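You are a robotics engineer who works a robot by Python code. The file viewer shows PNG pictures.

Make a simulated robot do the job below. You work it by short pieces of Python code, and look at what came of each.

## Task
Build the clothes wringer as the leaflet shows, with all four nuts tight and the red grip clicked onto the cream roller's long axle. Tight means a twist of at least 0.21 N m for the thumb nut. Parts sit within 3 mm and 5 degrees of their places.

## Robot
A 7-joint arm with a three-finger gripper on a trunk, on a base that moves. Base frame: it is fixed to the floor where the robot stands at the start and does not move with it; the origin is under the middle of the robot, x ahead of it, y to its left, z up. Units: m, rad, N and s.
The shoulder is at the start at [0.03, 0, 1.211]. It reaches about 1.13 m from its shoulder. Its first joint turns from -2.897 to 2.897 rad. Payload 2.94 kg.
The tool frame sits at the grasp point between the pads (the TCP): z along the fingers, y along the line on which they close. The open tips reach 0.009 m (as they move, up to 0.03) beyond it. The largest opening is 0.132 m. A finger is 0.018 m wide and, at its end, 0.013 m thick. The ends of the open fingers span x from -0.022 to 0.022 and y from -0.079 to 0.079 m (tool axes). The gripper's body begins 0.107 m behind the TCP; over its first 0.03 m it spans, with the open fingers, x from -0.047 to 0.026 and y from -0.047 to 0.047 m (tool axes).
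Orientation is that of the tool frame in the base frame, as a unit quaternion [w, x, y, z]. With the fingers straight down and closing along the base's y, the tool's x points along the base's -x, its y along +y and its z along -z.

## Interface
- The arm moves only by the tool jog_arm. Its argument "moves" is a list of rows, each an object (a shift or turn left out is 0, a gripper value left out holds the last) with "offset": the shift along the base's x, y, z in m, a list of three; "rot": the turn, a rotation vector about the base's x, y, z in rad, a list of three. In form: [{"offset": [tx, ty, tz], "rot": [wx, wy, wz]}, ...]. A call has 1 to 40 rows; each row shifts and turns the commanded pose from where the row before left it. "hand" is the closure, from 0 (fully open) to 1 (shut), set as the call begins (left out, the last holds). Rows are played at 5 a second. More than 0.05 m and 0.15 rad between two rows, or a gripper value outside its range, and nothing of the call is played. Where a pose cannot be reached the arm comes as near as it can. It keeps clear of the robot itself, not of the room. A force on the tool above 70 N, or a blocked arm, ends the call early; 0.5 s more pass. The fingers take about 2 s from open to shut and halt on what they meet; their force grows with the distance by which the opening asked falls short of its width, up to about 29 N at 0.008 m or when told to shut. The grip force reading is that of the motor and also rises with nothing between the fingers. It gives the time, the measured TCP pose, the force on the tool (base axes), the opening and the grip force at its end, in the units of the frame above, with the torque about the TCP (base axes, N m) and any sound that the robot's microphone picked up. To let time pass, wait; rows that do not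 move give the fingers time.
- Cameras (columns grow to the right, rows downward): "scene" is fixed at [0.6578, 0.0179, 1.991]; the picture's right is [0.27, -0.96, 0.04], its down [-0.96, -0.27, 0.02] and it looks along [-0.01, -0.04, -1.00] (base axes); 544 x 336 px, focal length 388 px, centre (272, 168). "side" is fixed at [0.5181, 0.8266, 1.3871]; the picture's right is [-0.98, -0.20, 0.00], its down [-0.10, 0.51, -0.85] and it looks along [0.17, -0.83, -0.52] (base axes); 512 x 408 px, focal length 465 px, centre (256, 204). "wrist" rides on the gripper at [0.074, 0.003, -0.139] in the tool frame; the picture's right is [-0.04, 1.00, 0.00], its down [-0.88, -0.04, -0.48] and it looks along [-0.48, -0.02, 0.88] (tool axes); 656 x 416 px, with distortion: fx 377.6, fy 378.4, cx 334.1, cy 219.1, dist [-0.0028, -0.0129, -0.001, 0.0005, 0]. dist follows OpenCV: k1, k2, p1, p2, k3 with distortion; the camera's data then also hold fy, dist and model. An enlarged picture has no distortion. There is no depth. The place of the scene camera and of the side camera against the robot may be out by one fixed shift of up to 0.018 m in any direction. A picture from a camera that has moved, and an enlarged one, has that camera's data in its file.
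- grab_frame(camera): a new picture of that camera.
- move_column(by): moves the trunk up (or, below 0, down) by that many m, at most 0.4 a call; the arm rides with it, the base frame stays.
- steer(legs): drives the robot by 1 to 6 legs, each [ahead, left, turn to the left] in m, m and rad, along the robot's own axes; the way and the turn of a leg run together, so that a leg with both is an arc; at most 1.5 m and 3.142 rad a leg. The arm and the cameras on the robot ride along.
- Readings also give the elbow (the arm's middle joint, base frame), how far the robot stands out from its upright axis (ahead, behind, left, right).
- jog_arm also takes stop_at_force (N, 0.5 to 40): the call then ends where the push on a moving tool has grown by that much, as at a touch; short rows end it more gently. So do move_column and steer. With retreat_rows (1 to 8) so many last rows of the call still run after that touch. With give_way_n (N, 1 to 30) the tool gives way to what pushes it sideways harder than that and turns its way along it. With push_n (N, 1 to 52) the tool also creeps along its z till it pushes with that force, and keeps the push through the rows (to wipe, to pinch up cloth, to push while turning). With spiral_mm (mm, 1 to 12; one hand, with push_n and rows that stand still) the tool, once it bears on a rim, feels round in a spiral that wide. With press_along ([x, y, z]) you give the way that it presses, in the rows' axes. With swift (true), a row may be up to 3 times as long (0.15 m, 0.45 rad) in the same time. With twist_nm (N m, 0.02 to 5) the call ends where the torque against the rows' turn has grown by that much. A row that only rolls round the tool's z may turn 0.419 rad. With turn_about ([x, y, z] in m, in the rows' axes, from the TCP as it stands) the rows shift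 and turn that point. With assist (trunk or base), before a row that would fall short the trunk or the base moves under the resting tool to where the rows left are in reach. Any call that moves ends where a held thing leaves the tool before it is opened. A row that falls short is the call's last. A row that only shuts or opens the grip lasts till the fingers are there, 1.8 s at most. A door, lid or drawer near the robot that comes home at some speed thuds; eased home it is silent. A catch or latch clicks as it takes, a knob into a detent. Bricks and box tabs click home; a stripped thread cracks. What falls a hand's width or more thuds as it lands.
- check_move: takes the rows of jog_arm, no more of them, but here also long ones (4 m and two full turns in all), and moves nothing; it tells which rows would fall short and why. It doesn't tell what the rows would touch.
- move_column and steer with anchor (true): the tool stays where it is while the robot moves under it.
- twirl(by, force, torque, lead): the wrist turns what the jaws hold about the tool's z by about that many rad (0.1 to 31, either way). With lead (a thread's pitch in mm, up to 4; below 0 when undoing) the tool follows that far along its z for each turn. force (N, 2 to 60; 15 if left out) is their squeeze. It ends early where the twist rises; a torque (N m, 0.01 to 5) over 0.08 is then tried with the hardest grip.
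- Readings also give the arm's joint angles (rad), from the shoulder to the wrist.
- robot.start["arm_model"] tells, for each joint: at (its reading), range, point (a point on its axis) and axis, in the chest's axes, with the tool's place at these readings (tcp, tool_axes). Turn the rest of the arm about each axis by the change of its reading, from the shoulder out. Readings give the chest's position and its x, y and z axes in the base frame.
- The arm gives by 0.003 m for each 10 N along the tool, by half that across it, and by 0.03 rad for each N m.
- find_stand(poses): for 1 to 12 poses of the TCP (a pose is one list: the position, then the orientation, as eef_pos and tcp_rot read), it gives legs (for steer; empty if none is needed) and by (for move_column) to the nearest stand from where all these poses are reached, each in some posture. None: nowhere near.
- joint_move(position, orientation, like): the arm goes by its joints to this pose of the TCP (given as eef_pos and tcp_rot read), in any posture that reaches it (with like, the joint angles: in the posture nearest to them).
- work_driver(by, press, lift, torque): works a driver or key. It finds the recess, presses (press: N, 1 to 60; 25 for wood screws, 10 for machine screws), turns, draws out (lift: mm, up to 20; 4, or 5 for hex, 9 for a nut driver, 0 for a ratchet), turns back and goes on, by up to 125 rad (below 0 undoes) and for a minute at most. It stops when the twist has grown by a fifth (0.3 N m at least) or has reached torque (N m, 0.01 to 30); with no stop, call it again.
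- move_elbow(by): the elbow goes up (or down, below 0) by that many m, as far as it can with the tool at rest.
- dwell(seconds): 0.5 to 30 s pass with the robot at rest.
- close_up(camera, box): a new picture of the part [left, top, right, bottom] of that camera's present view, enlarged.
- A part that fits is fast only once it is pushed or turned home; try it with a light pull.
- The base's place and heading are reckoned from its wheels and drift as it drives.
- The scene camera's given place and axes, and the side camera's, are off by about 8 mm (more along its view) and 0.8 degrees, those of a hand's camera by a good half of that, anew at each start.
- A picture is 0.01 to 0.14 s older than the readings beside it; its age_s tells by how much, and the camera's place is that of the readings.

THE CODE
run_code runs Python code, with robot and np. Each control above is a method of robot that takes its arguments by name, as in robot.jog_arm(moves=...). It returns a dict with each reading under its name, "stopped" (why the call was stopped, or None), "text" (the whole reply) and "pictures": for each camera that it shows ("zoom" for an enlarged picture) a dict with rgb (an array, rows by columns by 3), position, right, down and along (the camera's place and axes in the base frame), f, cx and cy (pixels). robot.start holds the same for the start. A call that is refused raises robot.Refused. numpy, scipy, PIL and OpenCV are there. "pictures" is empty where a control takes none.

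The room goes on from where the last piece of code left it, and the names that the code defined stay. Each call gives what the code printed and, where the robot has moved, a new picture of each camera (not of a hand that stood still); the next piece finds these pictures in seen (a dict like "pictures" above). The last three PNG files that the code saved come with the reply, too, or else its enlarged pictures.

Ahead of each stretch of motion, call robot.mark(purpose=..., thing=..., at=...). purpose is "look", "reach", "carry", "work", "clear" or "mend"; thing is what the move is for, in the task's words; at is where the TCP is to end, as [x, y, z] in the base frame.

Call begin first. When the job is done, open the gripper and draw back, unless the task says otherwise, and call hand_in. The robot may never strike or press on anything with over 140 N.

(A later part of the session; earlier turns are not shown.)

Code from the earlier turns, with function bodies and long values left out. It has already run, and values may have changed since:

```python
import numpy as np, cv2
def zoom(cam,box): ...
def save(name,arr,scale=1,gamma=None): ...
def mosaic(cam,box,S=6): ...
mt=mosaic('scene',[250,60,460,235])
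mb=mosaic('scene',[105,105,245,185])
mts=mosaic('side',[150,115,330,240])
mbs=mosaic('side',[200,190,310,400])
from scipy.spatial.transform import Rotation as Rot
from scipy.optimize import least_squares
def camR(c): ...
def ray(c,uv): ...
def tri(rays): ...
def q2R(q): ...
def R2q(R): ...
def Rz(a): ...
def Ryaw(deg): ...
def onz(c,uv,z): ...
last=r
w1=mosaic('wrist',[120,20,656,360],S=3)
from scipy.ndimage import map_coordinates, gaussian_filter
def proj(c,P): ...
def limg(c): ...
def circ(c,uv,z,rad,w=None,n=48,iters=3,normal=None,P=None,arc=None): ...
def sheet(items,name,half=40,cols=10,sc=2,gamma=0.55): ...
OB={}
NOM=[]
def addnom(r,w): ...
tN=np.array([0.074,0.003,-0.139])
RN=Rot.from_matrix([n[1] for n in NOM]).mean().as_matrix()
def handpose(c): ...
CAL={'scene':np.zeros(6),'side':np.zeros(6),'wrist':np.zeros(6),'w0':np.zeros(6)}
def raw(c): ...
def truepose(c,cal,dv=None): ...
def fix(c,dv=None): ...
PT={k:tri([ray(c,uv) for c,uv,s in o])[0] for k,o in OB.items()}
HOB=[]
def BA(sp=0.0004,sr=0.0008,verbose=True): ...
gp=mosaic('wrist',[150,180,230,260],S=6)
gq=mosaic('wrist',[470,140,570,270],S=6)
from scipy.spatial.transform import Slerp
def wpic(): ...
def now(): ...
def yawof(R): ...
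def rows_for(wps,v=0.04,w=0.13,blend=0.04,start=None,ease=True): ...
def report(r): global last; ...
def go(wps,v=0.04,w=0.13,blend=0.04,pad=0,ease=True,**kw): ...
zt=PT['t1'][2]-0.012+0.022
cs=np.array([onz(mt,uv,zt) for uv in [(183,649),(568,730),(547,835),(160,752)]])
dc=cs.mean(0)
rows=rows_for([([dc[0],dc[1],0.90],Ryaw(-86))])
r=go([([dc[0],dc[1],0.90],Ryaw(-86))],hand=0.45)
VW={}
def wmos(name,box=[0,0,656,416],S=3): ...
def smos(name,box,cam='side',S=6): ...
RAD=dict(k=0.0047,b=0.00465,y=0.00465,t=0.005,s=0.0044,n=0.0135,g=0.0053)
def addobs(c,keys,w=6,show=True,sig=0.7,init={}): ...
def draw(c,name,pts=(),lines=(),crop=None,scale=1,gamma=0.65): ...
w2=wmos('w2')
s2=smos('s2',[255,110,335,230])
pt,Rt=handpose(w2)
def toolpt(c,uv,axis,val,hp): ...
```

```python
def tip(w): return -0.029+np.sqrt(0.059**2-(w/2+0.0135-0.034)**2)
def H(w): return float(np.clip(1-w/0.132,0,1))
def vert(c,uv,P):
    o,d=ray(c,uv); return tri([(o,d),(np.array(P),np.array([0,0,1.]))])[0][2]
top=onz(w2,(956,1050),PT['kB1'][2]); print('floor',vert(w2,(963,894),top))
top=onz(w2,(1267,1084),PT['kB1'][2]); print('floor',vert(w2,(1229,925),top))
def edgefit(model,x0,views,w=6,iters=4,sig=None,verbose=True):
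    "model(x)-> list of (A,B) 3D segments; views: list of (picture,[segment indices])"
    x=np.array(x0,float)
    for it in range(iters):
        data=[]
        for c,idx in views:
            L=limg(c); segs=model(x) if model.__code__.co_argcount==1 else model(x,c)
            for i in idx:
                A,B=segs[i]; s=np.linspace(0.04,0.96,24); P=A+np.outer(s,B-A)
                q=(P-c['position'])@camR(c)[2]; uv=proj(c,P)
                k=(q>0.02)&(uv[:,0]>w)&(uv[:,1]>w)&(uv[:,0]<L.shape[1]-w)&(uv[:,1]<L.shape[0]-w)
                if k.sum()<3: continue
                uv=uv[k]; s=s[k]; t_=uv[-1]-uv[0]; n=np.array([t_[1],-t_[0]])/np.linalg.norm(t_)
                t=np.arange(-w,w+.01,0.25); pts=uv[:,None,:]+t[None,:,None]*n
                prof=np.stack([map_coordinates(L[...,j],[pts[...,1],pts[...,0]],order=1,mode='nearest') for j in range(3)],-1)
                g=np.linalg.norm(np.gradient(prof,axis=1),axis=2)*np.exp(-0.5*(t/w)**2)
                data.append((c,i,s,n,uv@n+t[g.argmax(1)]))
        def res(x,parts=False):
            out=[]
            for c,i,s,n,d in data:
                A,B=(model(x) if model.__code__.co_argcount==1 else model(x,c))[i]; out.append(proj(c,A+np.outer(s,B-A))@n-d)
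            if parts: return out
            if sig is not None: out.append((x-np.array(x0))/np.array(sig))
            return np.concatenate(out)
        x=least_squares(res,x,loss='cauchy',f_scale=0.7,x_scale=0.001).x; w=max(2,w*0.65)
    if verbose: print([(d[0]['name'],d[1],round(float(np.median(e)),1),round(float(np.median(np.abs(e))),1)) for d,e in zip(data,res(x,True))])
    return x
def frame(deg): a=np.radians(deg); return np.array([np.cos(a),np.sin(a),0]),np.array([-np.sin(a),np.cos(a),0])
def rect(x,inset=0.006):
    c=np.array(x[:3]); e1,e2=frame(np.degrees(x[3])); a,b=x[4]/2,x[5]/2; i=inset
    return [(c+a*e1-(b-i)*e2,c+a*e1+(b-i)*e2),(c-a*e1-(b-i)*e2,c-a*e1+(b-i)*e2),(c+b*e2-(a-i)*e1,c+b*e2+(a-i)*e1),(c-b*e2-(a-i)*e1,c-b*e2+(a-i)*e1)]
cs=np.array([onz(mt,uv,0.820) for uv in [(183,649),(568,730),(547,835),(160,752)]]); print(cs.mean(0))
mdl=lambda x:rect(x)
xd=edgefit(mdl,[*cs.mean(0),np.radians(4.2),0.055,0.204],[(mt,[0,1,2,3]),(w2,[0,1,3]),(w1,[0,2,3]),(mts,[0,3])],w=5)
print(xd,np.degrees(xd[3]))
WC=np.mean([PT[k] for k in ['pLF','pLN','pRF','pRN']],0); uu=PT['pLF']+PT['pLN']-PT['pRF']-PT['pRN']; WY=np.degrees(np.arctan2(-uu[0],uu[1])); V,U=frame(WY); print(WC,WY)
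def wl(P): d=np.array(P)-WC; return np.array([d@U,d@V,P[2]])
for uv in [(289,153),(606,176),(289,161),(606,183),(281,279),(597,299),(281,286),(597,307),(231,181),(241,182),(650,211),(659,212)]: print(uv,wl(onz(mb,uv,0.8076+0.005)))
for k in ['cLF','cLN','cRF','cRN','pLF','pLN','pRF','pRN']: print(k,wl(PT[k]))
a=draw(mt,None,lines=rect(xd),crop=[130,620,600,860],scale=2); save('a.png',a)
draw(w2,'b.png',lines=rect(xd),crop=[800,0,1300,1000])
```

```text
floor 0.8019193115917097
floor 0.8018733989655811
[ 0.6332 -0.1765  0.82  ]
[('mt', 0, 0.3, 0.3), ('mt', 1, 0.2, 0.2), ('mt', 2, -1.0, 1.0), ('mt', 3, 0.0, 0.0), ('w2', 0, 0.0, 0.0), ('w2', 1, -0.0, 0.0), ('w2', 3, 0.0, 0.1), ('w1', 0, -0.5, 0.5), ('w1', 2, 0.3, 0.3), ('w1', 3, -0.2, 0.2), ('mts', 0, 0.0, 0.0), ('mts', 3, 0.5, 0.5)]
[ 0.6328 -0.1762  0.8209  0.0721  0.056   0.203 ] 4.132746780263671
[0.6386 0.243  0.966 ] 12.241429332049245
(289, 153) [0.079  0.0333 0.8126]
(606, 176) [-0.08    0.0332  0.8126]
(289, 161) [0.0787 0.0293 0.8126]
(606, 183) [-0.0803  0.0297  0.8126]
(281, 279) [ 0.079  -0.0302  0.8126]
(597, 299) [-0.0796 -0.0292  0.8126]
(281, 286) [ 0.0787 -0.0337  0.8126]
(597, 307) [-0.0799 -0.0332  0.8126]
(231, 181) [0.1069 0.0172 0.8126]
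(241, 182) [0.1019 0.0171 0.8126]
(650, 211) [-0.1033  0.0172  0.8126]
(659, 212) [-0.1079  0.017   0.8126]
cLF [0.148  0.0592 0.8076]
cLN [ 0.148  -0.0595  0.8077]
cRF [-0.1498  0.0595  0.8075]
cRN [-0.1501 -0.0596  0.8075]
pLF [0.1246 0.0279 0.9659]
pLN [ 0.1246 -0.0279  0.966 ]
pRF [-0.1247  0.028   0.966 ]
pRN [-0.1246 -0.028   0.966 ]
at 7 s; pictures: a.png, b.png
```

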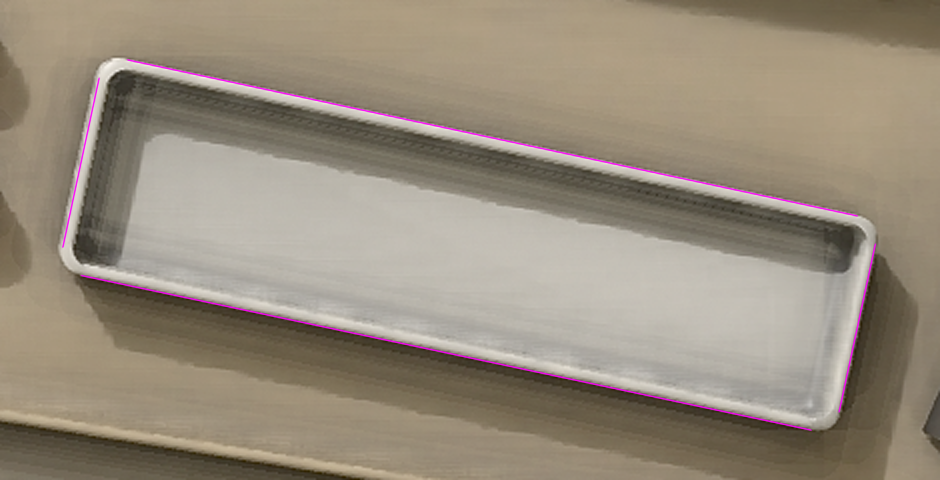

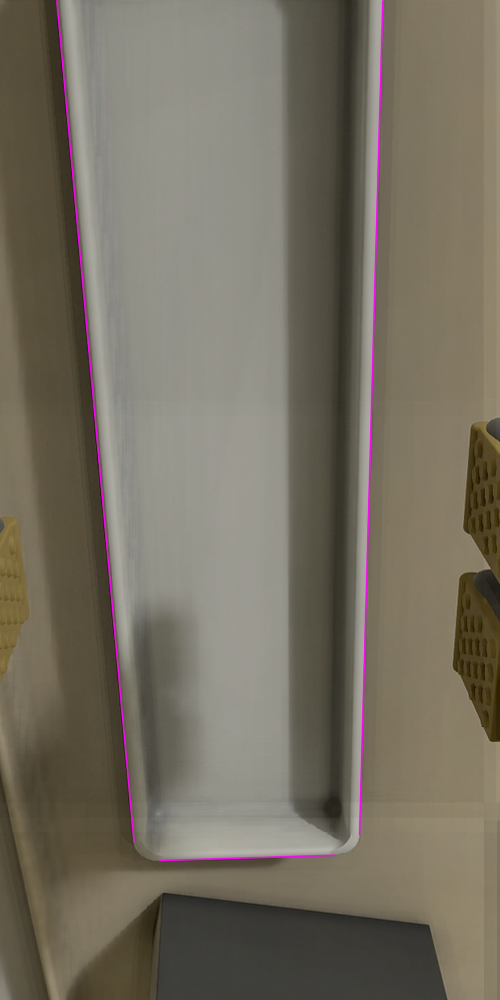

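```python
FLOOR=0.8016
def grip(w,n=1): return report(robot.jog_arm(moves=[dict(offset=[0,0,0])]*n,hand=H(w)))
def L(p): return [float(a) for a in p]
pg=np.array([xd[0],xd[1]+0.0003,FLOOR+0.0075+tip(0.056)]); Rg=Ryaw(np.degrees(xd[3])-90)
robot.mark(purpose='reach',thing='drip tray',at=L(pg))
go([(pg,Rg)],v=0.025)
grip(0.047)
hp=now(); print(hp[0]-pg)
```

```text
t 7.9 p [ 0.6322 -0.1741  0.8414] yaw -86.00 tilt [0.9 2.9] F [0.2, -0.5, -0.4] M [0.02, 0.0, 0.01] w 0.0726 g 0.0 stop: None
    ["joints allow a turn about the tool's z of: [1.571, -4.363]"]
t 9.1 p [ 0.6334 -0.1765  0.8401] yaw -85.99 tilt [ 1.4 -6.8] F [0.1, 0.7, 0.4] M [-0.06, -0.02, 0.04] w 0.0554 g 24.3 stop: None
    ['mean force: [0.21, -0.28, 0.4]', "joints allow a turn about the tool's z of: [1.571, -4.363]"]
[ 0.0006 -0.0006  0.0015]
at 9 s; pictures: scene, wrist, side
```

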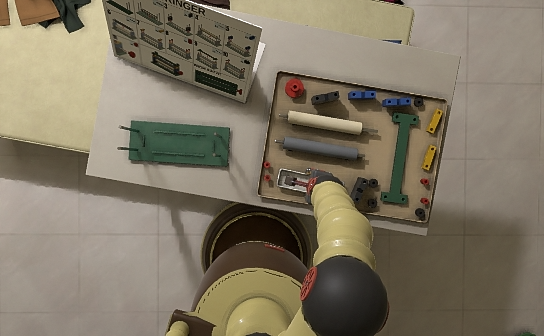

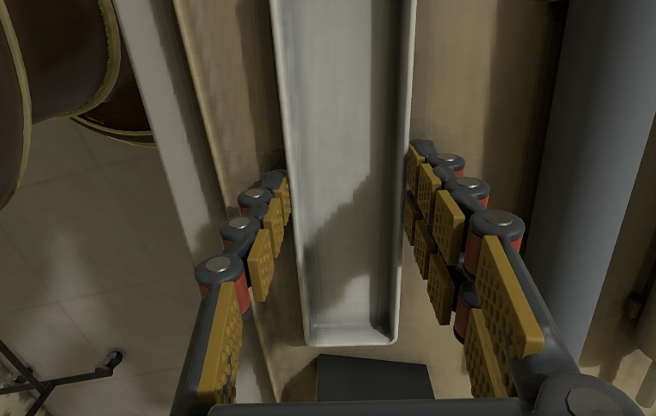

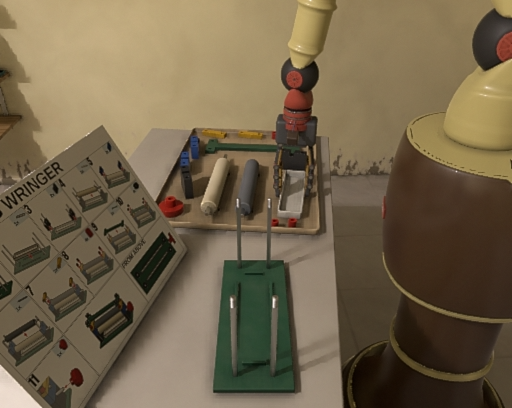

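```python
print(last['text'])
for t,Rm in NOM: print((t-tN)*1000,Rot.from_matrix(Rm@RN.T).as_rotvec()*1000)
w3=wmos('w3')
xd3=edgefit(mdl,xd,[(w3,[0,1,3])],w=10,iters=6,sig=[1,1,1,1,1e-5,1e-5]); print(xd3-xd)
b1=onz(w2,(963,894),0.8019); b2=onz(w2,(1229,925),0.8019)
draw(w3,'a.png',pts=[b1,b2],lines=rect(xd),crop=[700,0,1500,1248])
```

```text
clock: 9.1
eef_pos: [0.6327, -0.1758, 0.8404]
tcp_rot: [0.002, 0.683, 0.73, 0.002]
contact_force: [0.1, 0.7, 0.4]
mean force: [0.21, -0.28, 0.4]
moment: [-0.06, -0.02, 0.04]
grip_width: 0.0554
grasp_force: 24.3
joint angles: [0.136, 0.237, 0.791, 1.922, 0.012, 0.183, 1.347]
elbow: [0.5099, -0.1588, 1.51]
joints allow a turn about the tool's z of: [1.571, -4.363]
trunk travel left (down, up): [-0.275, 0.265]
robot x, y, heading: [0.2144, -0.1222, -0.007]
stands out: [0.468, 0.295, 0.273, 0.27]
chest position: [0.2199, -0.1203, 1.2106]
chest axes: [[1.0, -0.0063, -0.0039], [0.0063, 1.0, -0.0005], [0.0039, 0.0004, 1.0]]
[-1.5211 -1.5    -0.3553] [-0.5014  1.3451 -0.8669]
[ 0.3689 -0.6445  0.7963] [ 0.5014 -1.3451  0.8669]
[ 0.0744 -0.1603 -0.4055] [0.088 0.538 1.714]
[ 1.2255 -0.9775 -1.6124] [-3.823  -0.8512  1.7905]
[-0.9282  0.2479  0.2024] [-1.144  -2.7189  2.5174]
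[('w3', 0, -0.0, 0.2), ('w3', 1, 0.0, 0.0), ('w3', 3, -0.0, 0.0)]
[ 0.0008 -0.0006 -0.0006 -0.0043  0.     -0.    ]
at 9 s; pictures: a.png
```

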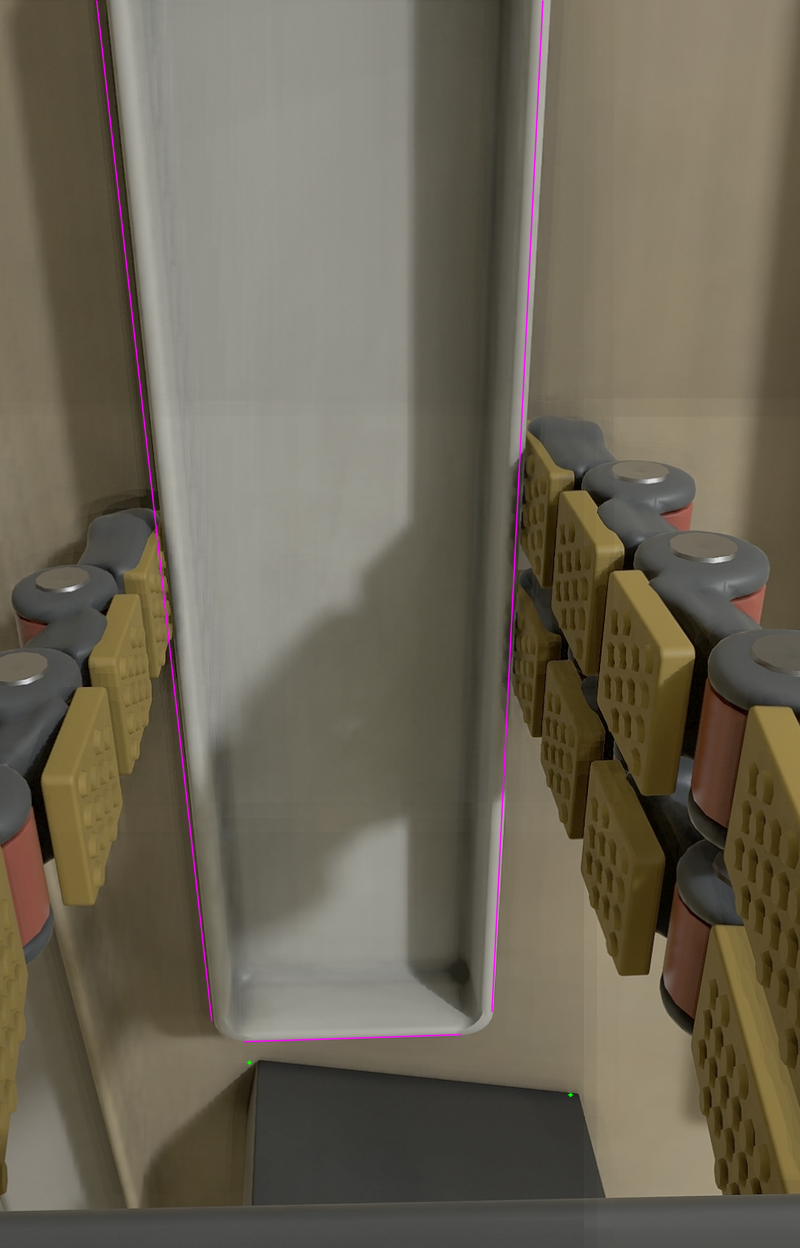

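```python
def meas(r=None):
    r=r or last; p,R=now()
    return (p+np.array(r['eef_pos']))/2,Rot.from_matrix([R,q2R(r['tcp_rot'])]).mean().as_matrix()
CMD=[pg.copy(),Rg.copy()]
def report(r):
    global last
    last=r; addnom(r,wpic()); p,R=meas(r)
    e=Rot.from_matrix(R@CMD[1].T).as_rotvec()
    print('t',r['clock'],'p',p,'yaw %.2f'%yawof(R),'err',((p-CMD[0])*1000).round(1),(e*1000).round(1),'F',r.get('mean force',r['contact_force']),'M',r['moment'],'w',r['grip_width'],'g',r['grasp_force'],'stop:',r['stopped'])
    ex=[l for l in r['text'].split('\n') if not any(l.startswith(k) for k in ['clock','eef_pos','tcp_rot','contact_force','moment','grip_width','grasp_force','joint angles','elbow','trunk travel','robot x','stands out','chest','joints allow','mean force'])]
    if ex: print('   ',ex)
    return r
def go(wps,v=0.04,w=0.13,blend=0.04,pad=0,ease=True,**kw):
    rows=rows_for(wps,v,w,blend,start=tuple(CMD),ease=ease)+[dict(offset=[0,0,0])]*pad
    r=robot.jog_arm(moves=rows,**kw)
    CMD[0]=np.array(wps[-1][0],float)
    for p,R in wps:
        if R is not None: CMD[1]=R
    report(r)
    if r['stopped']: CMD[0]=meas(r)[0]
    return r
pt,Rt=handpose(w3)
hd=Rt.T@(xd3[:3]-pt); print('tray rim centre in tool',hd,'yaw diff',np.degrees(xd3[3])-90-yawof(Rt))
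BASEZ=0.8076
Rp=Ryaw(WY-90); pp=np.array([WC[0],WC[1],BASEZ+0.0195])-Rp@hd; print(pp)
robot.mark(purpose='carry',thing='drip tray',at=L(pp))
go([([pg[0],pg[1],0.93],Rg),([pg[0]+0.005,-0.08,1.04],None),([pp[0],pp[1],1.04],Rp),(pp+[0,0,0.022],Rp)],blend=0.045,pad=1)
```

```text
tray rim centre in tool [-0.0003  0.      0.0198] yaw diff -0.12410580334507415
[0.6385 0.2434 0.8469]
t 13.7 p [0.6375 0.2427 0.8689] yaw -77.83 err [-1.  -0.7  0. ] [-1.8 -2.8 -1.3] F [-0.6, -0.1, 0.0] M [-0.02, -0.01, 0.03] w 0.0554 g 24.0 stop: None
at 14 s; pictures: scene, wrist, side
```

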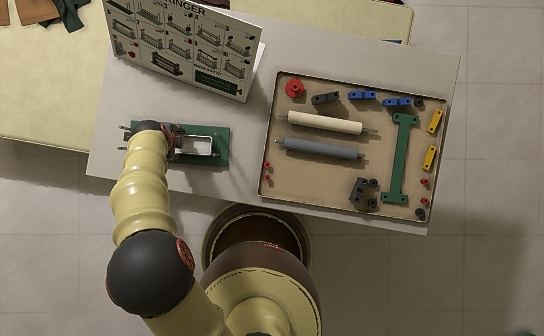

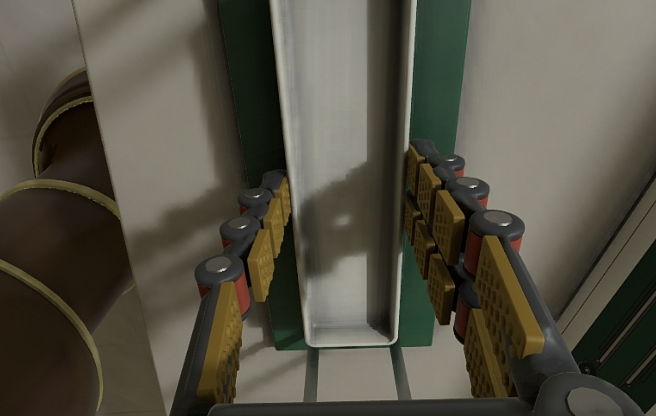

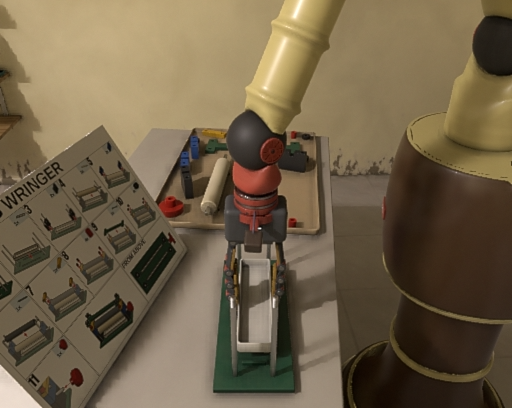

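```python
def sil(c,A,B,r):
    d=(B-A)/np.linalg.norm(B-A); n=np.cross(d,(A+B)/2-c['position']); n/=np.linalg.norm(n)
    return [(A+r*n,B+r*n),(A-r*n,B-r*n)]
def basemodel(x,c):
    # x: cx,cy,ztop,yaw,width,length,post dv,post du,r
    e1,e2=frame(np.degrees(x[3])); C=np.array(x[:3]); segs=rect(x[:6],inset=0.004)
    for su in(1,-1):
        for sv in(1,-1):
            P=C+su*x[7]/2*e2+sv*x[6]/2*e1
            segs+=sil(c,P+[0,0,0.02],P+[0,0,0.135],x[8])
    return segs
xb=edgefit(basemodel,[*(WC[:2]-0.0005*U[:2]),0.8076,np.radians(WY),0.119,0.298,0.056,0.2495,0.004],[(mb,range(12)),(mbs,[0,1,3]+list(range(4,12)))],w=4)
print(xb,np.degrees(xb[3]))
c4=smos('c4',[160,110,245,185],'scene'); s4=smos('s4',[205,240,305,400]); w4=wmos('w4')
x0=[*(last['eef_pos'][:2]),0.8491,np.radians(WY),xd[4],xd[5]]
seg=lambda x:[(x[:3]+ (s*x[4]/2)*frame(np.degrees(x[3]))[0]+a*frame(np.degrees(x[3]))[1],x[:3]+(s*x[4]/2)*frame(np.degrees(x[3]))[0]+b*frame(np.degrees(x[3]))[1]) for s in(1,-1) for a,b in[(-0.095,-0.03),(0.06,0.095)]]+rect(x)[2:]
xt=edgefit(seg,x0,[(c4,[0,2,5]),(s4,[5])],w=6,sig=[1,1,.0005,1,1e-5,1e-5]); print(xt,np.degrees(xt[3]),wl(xt[:3]))
a=draw(c4,None,lines=rect(xt)+basemodel(xb,c4),scale=2); save('a.png',a)
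draw(s4,'b.png',lines=rect(xt)+basemodel(xb,s4),scale=1.2)
draw(w4,'c.png',lines=rect(xt)+basemodel(xb,w4),crop=[600,0,1500,1248])
```

```text
[('mb', 0, -0.3, 0.3), ('mb', 1, -0.2, 0.4), ('mb', 2, 0.3, 0.3), ('mb', 3, -0.0, 0.0), ('mb', 4, -0.3, 0.3), ('mb', 5, -0.8, 0.8), ('mb', 6, -0.0, 0.0), ('mb', 7, -0.3, 0.3), ('mb', 8, -0.2, 0.2), ('mb', 9, -0.2, 0.2), ('mb', 10, -0.0, 0.0), ('mb', 11, -0.0, 0.2), ('mbs', 0, -0.0, 0.0), ('mbs', 1, 0.0, 0.0), ('mbs', 3, 0.0, 0.0), ('mbs', 4, -0.5, 0.5), ('mbs', 5, -0.3, 0.3), ('mbs', 6, 0.0, 0.2), ('mbs', 7, 0.0, 0.0), ('mbs', 8, 0.0, 0.0), ('mbs', 9, -0.2, 0.2), ('mbs', 10, 0.0, 0.0), ('mbs', 11, -0.1, 0.2)]
[0.6388 0.2425 0.8074 0.2134 0.1198 0.2998 0.056  0.2489 0.004 ] 12.226034290135372
[('c4', 0, 0.0, 0.0), ('c4', 2, -0.0, 0.0), ('c4', 5, -0.0, 0.0), ('s4', 5, -0.0, 0.0)]
[0.6368 0.2419 0.849  0.2114 0.056  0.203 ] 12.115072154145613 [-0.0008 -0.002   0.849 ]
at 14 s; pictures: a.png, b.png, c.png
```

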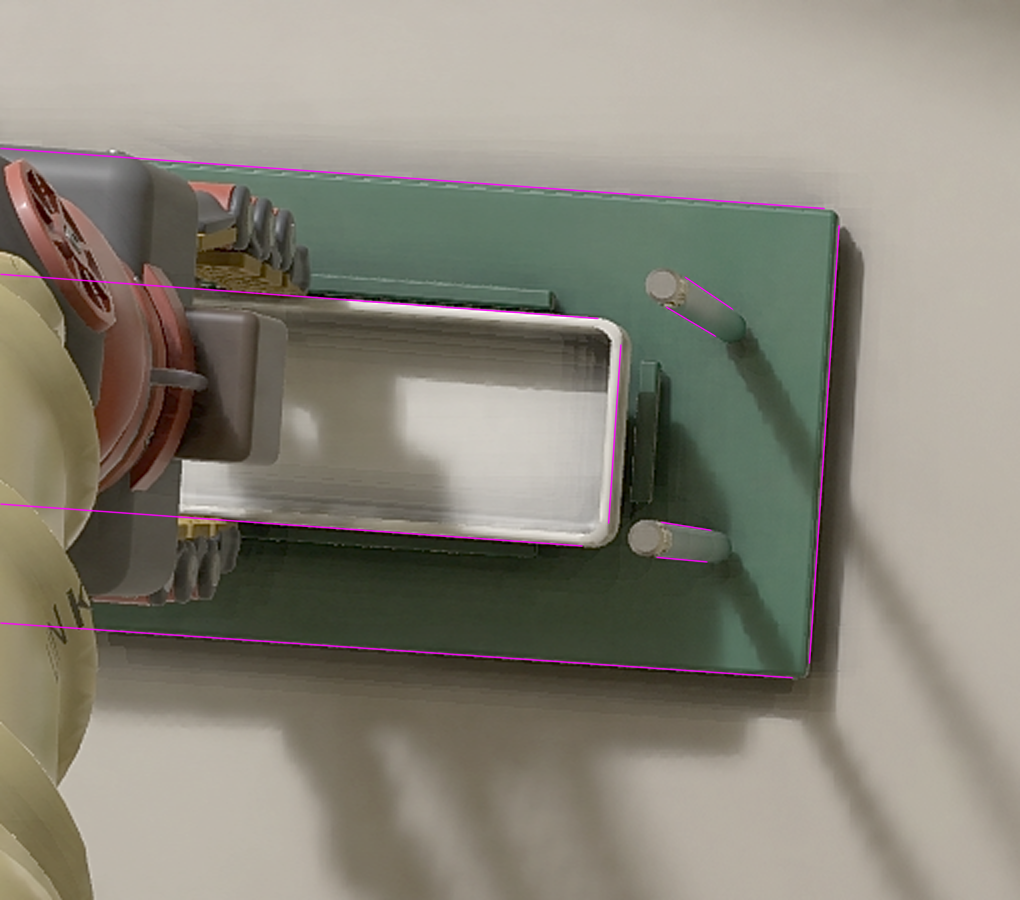

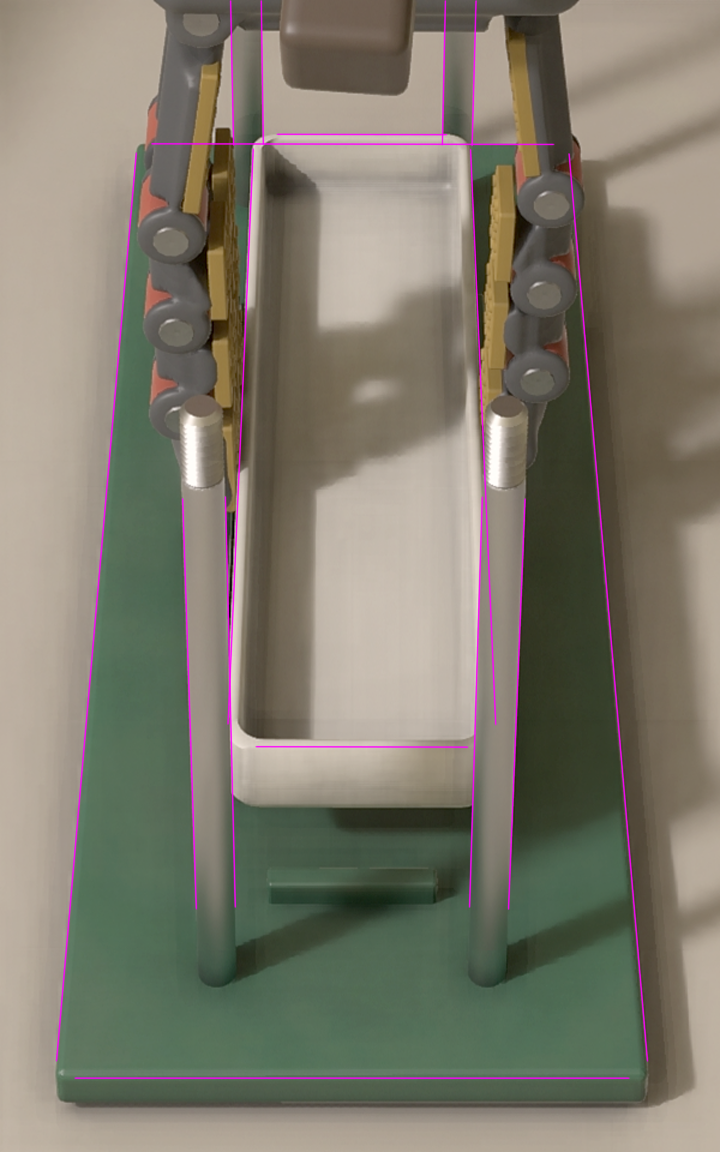

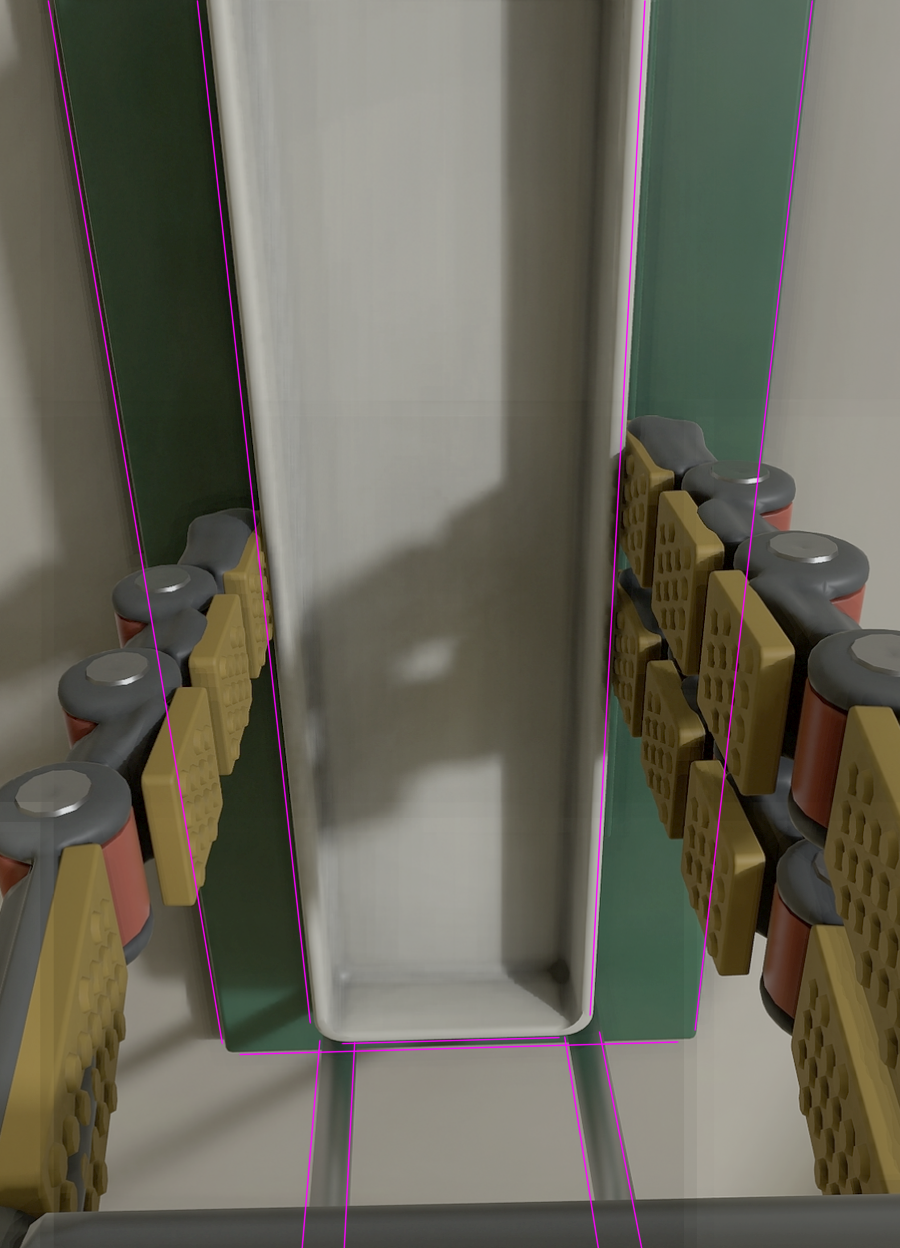

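```python
WC=np.array([xb[0],xb[1],0.966]); WY=np.degrees(xb[3]); V,U=frame(WY); BASEZ=0.8074
c0=CMD[0]+0.0018*V+0.0003*U; R1=Rz(np.radians(0.1))@CMD[1]
go([(c0+[0,0,-0.012],R1),(c0+[0,0,-0.0228],R1)],v=0.005,blend=0.002,stop_at_force=6,pad=2)
s5=smos('s5',[205,240,305,400]); c5=smos('c5',[160,110,245,185],'scene')
xt0=[*WC[:2],BASEZ+0.0195,xb[3],xd[4],xd[5]]
draw(s5,'a.png',lines=rect(xt0)); draw(c5,'b.png',lines=rect(xt0),scale=1.5)
```

```text
t 15.6 p [0.6412 0.2446 0.8484] yaw -77.72 err [1.  0.5 2.3] [-1.5 -2.3 -1. ] F [-2.0, 1.0, 0.8] M [-0.01, 0.01, 0.01] w 0.0554 g 24.2 stop: stopped in row 7: the force on the tool changed by as much as was asked; the commanded pose now lies on the row's line, as far along as the tool got
    ["stopped in row 7: the force on the tool changed by as much as was asked; the commanded pose now lies on the row's line, as far along as the tool got"]
at 16 s; pictures: scene, wrist, side, a.png, b.png
```

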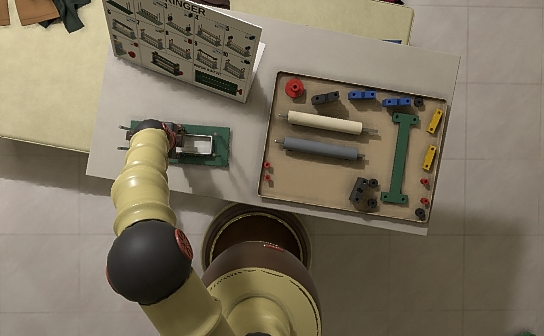

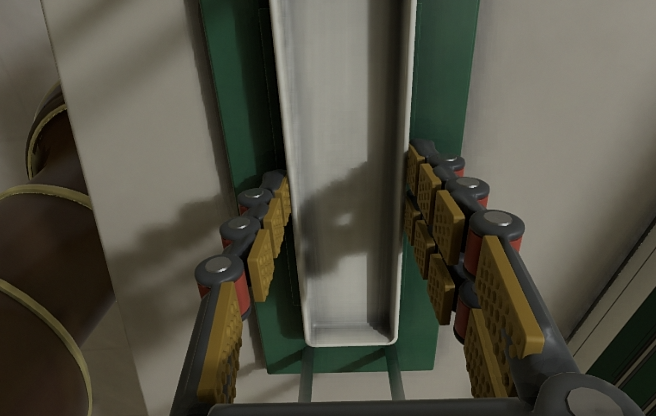

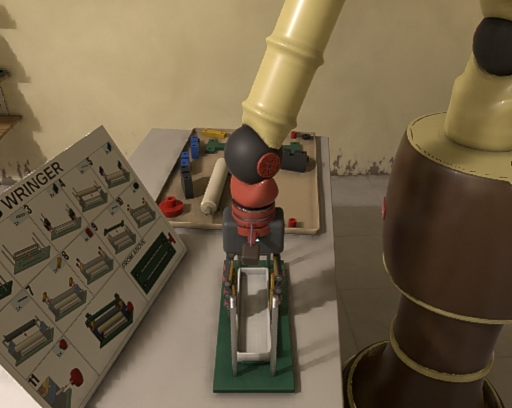

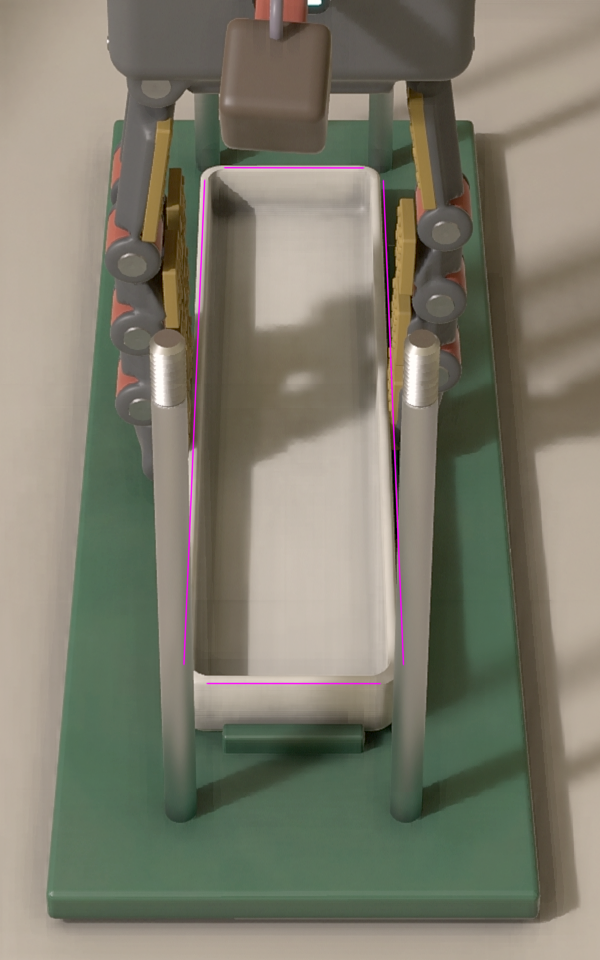

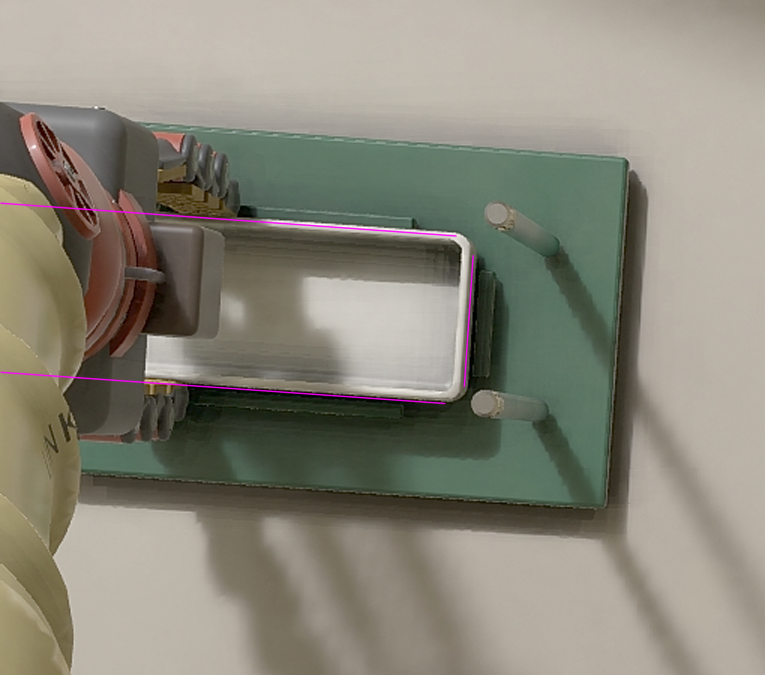

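```python
CMD[0]=np.array([c0[0],c0[1],0.8475])
def two(a,b):
    c=(PT[a]+PT[b])/2; d=PT[a]-PT[b]; y=np.degrees(np.arctan2(d[1],d[0])); y=(y+90)%180-90
    return c,y
for a in ['kA','kB','bA','bB','yA','yB']: print(a,two(a+'1',a+'2'))
robot.mark(purpose='clear',thing='drip tray',at=L(CMD[0]+[0,0,0.17]))
grip(0.068)
c,y=two('kB1','kB2'); pg=c+[0,0,0.006]; Rg=Ryaw(y)
robot.mark(purpose='reach',thing='black block',at=L(pg))
p0=CMD[0].copy()
go([([p0[0],p0[1],0.93],CMD[1]),([p0[0],p0[1]-0.02,1.04],CMD[1]),([0.645,0.02,1.04],Ryaw(-50)),([pg[0],pg[1],0.95],Rg),(pg,Rg)],blend=0.045,pad=1)
```

```text
kA (array([ 0.894 , -0.1429,  0.857 ]), np.float64(-62.226993566330776))
kB (array([ 0.6553, -0.3201,  0.8571]), np.float64(-6.966757923491954))
bA (array([ 0.9353, -0.2499,  0.8396]), np.float64(-72.56351983267044))
bB (array([ 0.9458, -0.3592,  0.8396]), np.float64(-71.34711259547811))
yA (array([ 0.9266, -0.4943,  0.8152]), np.float64(-7.455968675694976))
yB (array([ 0.8131, -0.5099,  0.8152]), np.float64(-2.1519365048787193))
t 16.4 p [0.6396 0.2458 0.8489] yaw -77.71 err [-0.7  1.7  1.4] [-1.3 -1.  -0.8] F [-0.83, -0.03, -0.15] M [0.01, -0.03, 0.02] w 0.0679 g 0.1 stop: None
t 22.2 p [ 0.6541 -0.3169  0.8656] yaw -7.32 err [-1.2  3.2  2.5] [-0.8 -0.5 -6.1] F [0.5, -0.5, -0.5] M [0.01, 0.07, 0.01] w 0.0679 g 0.1 stop: None
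at 22 s; pictures: scene, wrist, side
```

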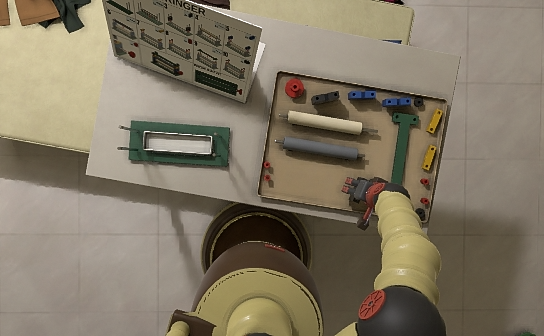

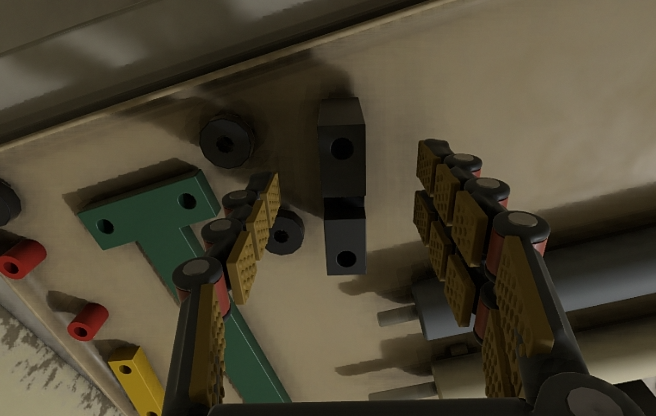

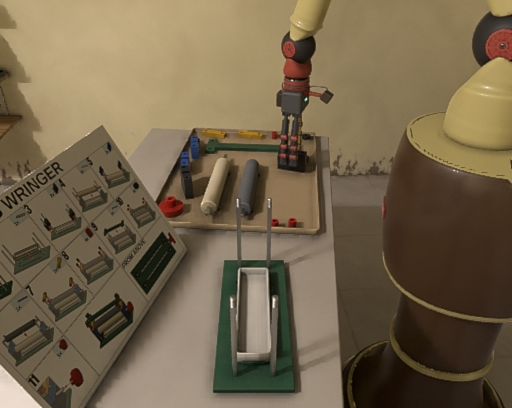

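```python
w5=wmos('w5')
addobs(w5,['kB1','kB2','t3','t4','s3','s4','yB2','n2'],w=12)
BA(sp=0.0006,sr=0.0015)
def intool(c,P):
    "a world point in the tool frame, by the fitted camera pose and the calibrated mount"
    p,R=truepose(c,CAL); pt,Rt=handpose(c)
    q=camR(c)@(np.array(P)-c['position'])
    return Rt.T@(R.T@q+p-pt)
def truehand(c):
    p,R=truepose(c,CAL); pt,Rt=handpose(c); D=camR(c).T@R
    return c['position']+D@(pt-p),D@Rt
print(intool(w5,PT['kB1']),intool(w5,PT['kB2']),truehand(w5)[0],yawof(truehand(w5)[1]),two('kB1','kB2'))
```

```text
kB1 pred [1029.3  776.9] shift [9.6 0.1] d 9.7 e 0.19
kB2 pred [1015.2  448. ] shift [10.4 -0.6] d 9.6 e 0.32
t3 pred [553.4 604.8] shift [ 7.1 -1.4] d 10.2 e 0.40
t4 pred [305.9 680.9] shift [ 7.  -1.8] d 9.9 e 0.15
s3 pred [230.1 998.2] shift [ 5.6 -0.4] d 9.0 e 0.11
s4 pred [ 15.3 806.2] shift [ 6.  -1.1] d 9.0 e 0.15
yB2 pred [ 366.  1110.8] shift [ 4.9 -0.3] d 9.5 e 0.16
n2 pred [666.2 433.4] shift [ 8.9 -0.4] d 27.3 e 0.42
scene [ -0.9498 -16.9904   7.8042  -1.4053  -3.4321   7.3114] +- [2.5 2.  3.4 1.7 2.  2.9]
side [ -0.0423 -15.7046   4.4382   0.774    5.2878   9.1315] +- [3.4 3.6 1.7 0.7 0.9 3. ]
wrist [ 2.5598 -5.5036 -6.1617  4.5799 -3.0461 -2.1176] +- [0.4 0.4 0.5 1.3 1.5 2.9]
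w0 [ 2.7365 -1.9893  0.1033  0.6373 -1.0609  2.1654] +- [1.  1.  0.8 1.5 1.4 1.2]
mt 25 rms px 0.20 
mts 21 rms px 0.08 
w1 21 rms px 0.38 [-0.19  0.94  0.24  0.92  0.22 -0.15]
mw 11 rms px 0.16 
w5 8 rms px 0.18 [-0.05 -0.52 -0.01 -0.77  0.14  0.25]
w2 4 rms px 0.09 [ 0.24 -0.07 -0.3   0.14  0.12  0.05]
mb 8 rms px 0.70 
mbs 8 rms px 0.41 
bad []
hand [[-0.6, 0.6], [0.0, -0.2], [0.1, 0.2], [-0.1, -0.3], [0.2, 0.6], [-0.2, -0.7]]
[-0.0296 -0.0017  0.0081] [ 0.0263 -0.002   0.0081] [ 0.6536 -0.3172  0.8658] -7.281028356907161 (array([ 0.655 , -0.3193,  0.8577]), np.float64(-6.949432273792425))
at 22 s; pictures: sheet.png
```

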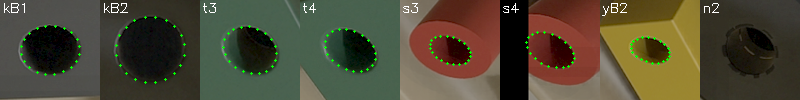

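```python
def rebase(p,R=None):
    CMD[0]=np.array(p,float)
    if R is not None: CMD[1]=R
def upd():
    global WC,WY,V,U,xb,BASEZ,FLOOR
    xb=edgefit(basemodel,xb,[(mb,range(12)),(mbs,[0,1,3]+list(range(4,12)))],w=4,verbose=False)
    WC=np.array([xb[0],xb[1],PT['pLF'][2]]); WY=np.degrees(xb[3]); V,U=frame(WY); BASEZ=xb[2]; FLOOR=PT['kB1'][2]-0.0553
    print('base',xb,WY,'post top',WC[2])
upd()
rebase(*truehand(w5))
c,y=two('kB1','kB2'); pg=c+[0,0,0.007]; Rg=Ryaw(y)
go([(pg,Rg)],hand=H(0.011),ease=False,pad=3)
```

```text
base [0.6393 0.2425 0.8081 0.2122 0.1196 0.2993 0.0559 0.2485 0.004 ] 12.158429743054937 post top 0.9664220039946594
t 23.4 p [ 0.6568 -0.3184  0.8636] yaw -6.63 err [ 1.8  0.8 -1.1] [3.9 3.5 5.5] F [0.01, 0.16, 0.03] M [0.03, 0.04, 0.0] w 0.0199 g 20.3 stop: None
at 23 s; pictures: scene, wrist, side
```

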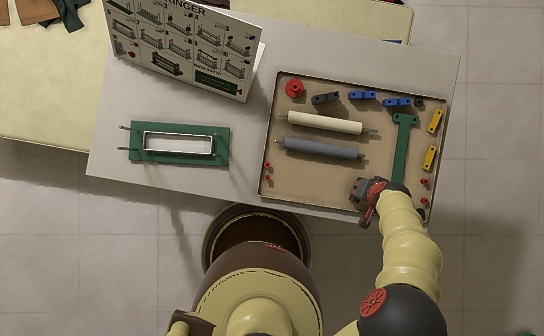

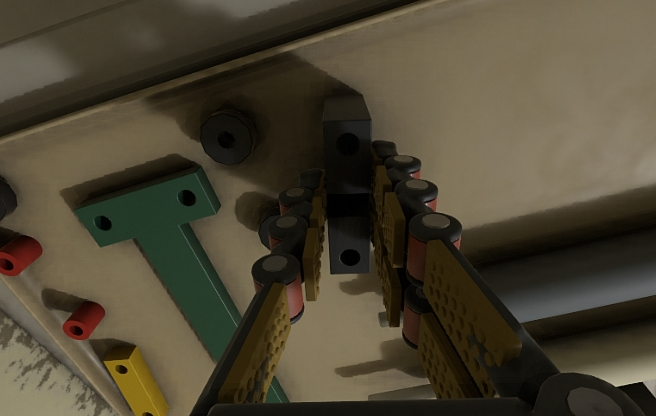

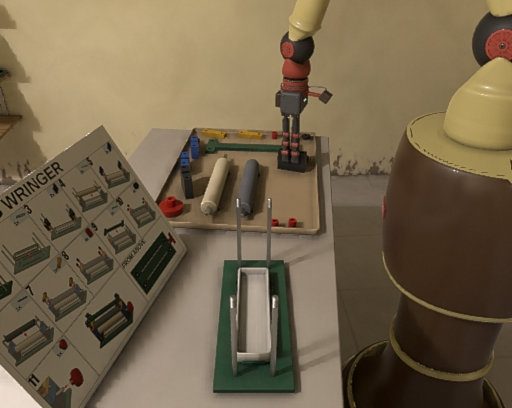

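```python
SP=0.056
def inhand2(c,g,rad=0.0047,w=14,show=False):
    "two holes along the tool's x (g[3]=0) ; returns centre and yaw in the tool frame"
    pt,Rt=truehand(c); g=np.array(g,float)
    def pts(g): d=np.array([np.cos(g[3]),np.sin(g[3]),0])*SP/2; return [pt+Rt@(g[:3]+d),pt+Rt@(g[:3]-d)]
    us=[];items=[]
    for P in pts(g):
        u,rr,e=circ(c,proj(c,P),P[2],rad,w=w,iters=5,P=P); us.append(u); items.append((c,u,P[2],rr,'%.1f %.2f'%(rr*2000,e)))
    s=least_squares(lambda g:(proj(c,np.array(pts(g)))-np.array(us)).ravel(),g,x_scale=0.001)
    print('in hand',s.x*1000,[i[4] for i in items])
    if show: sheet(items,'sheet.png',half=60,cols=2,sc=1)
    return s.x
w6=wmos('w6',[230,60,450,340]); ih=inhand2(w6,[0.001,0,0.006,0])
def place_pose(ih,su,ztop,psi):
    R=Ryaw(psi); P=WC+su*xb[7]/2*U; P[2]=ztop
    return P-R@ih[:3],R
HK=0.0553
pp,Rp=place_pose(ih,1,WC[2]+0.005+HK,WY+np.degrees(ih[3])); print(pp,yawof(Rp))
rebase(meas()[0],Rg)
robot.mark(purpose='carry',thing='black block',at=L([pp[0],pp[1],BASEZ+HK+ih[2]]))
go([([pg[0],pg[1],0.94],Rg),([0.65,-0.1,1.06],None),([pp[0],pp[1]-0.01,1.06],Rp),(pp,Rp)],blend=0.045,pad=2)
```

```text
in hand [0.8406 0.2653 5.7808 3.521 ] ['9.3 0.28', '9.7 0.21']
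[0.614  0.3639 1.0325] 12.36016827822341
t 29.1 p [0.6173 0.362  1.0308] yaw 12.33 err [ 3.3 -1.9 -1.7] [ 0.8  4.3 -0.6] F [0.08, -0.01, -0.9] M [0.02, 0.01, 0.0] w 0.0199 g 25.1 stop: None
at 29 s; pictures: scene, wrist, side, 253_zoom.png, 254_zoom.png, 255_zoom.png
```

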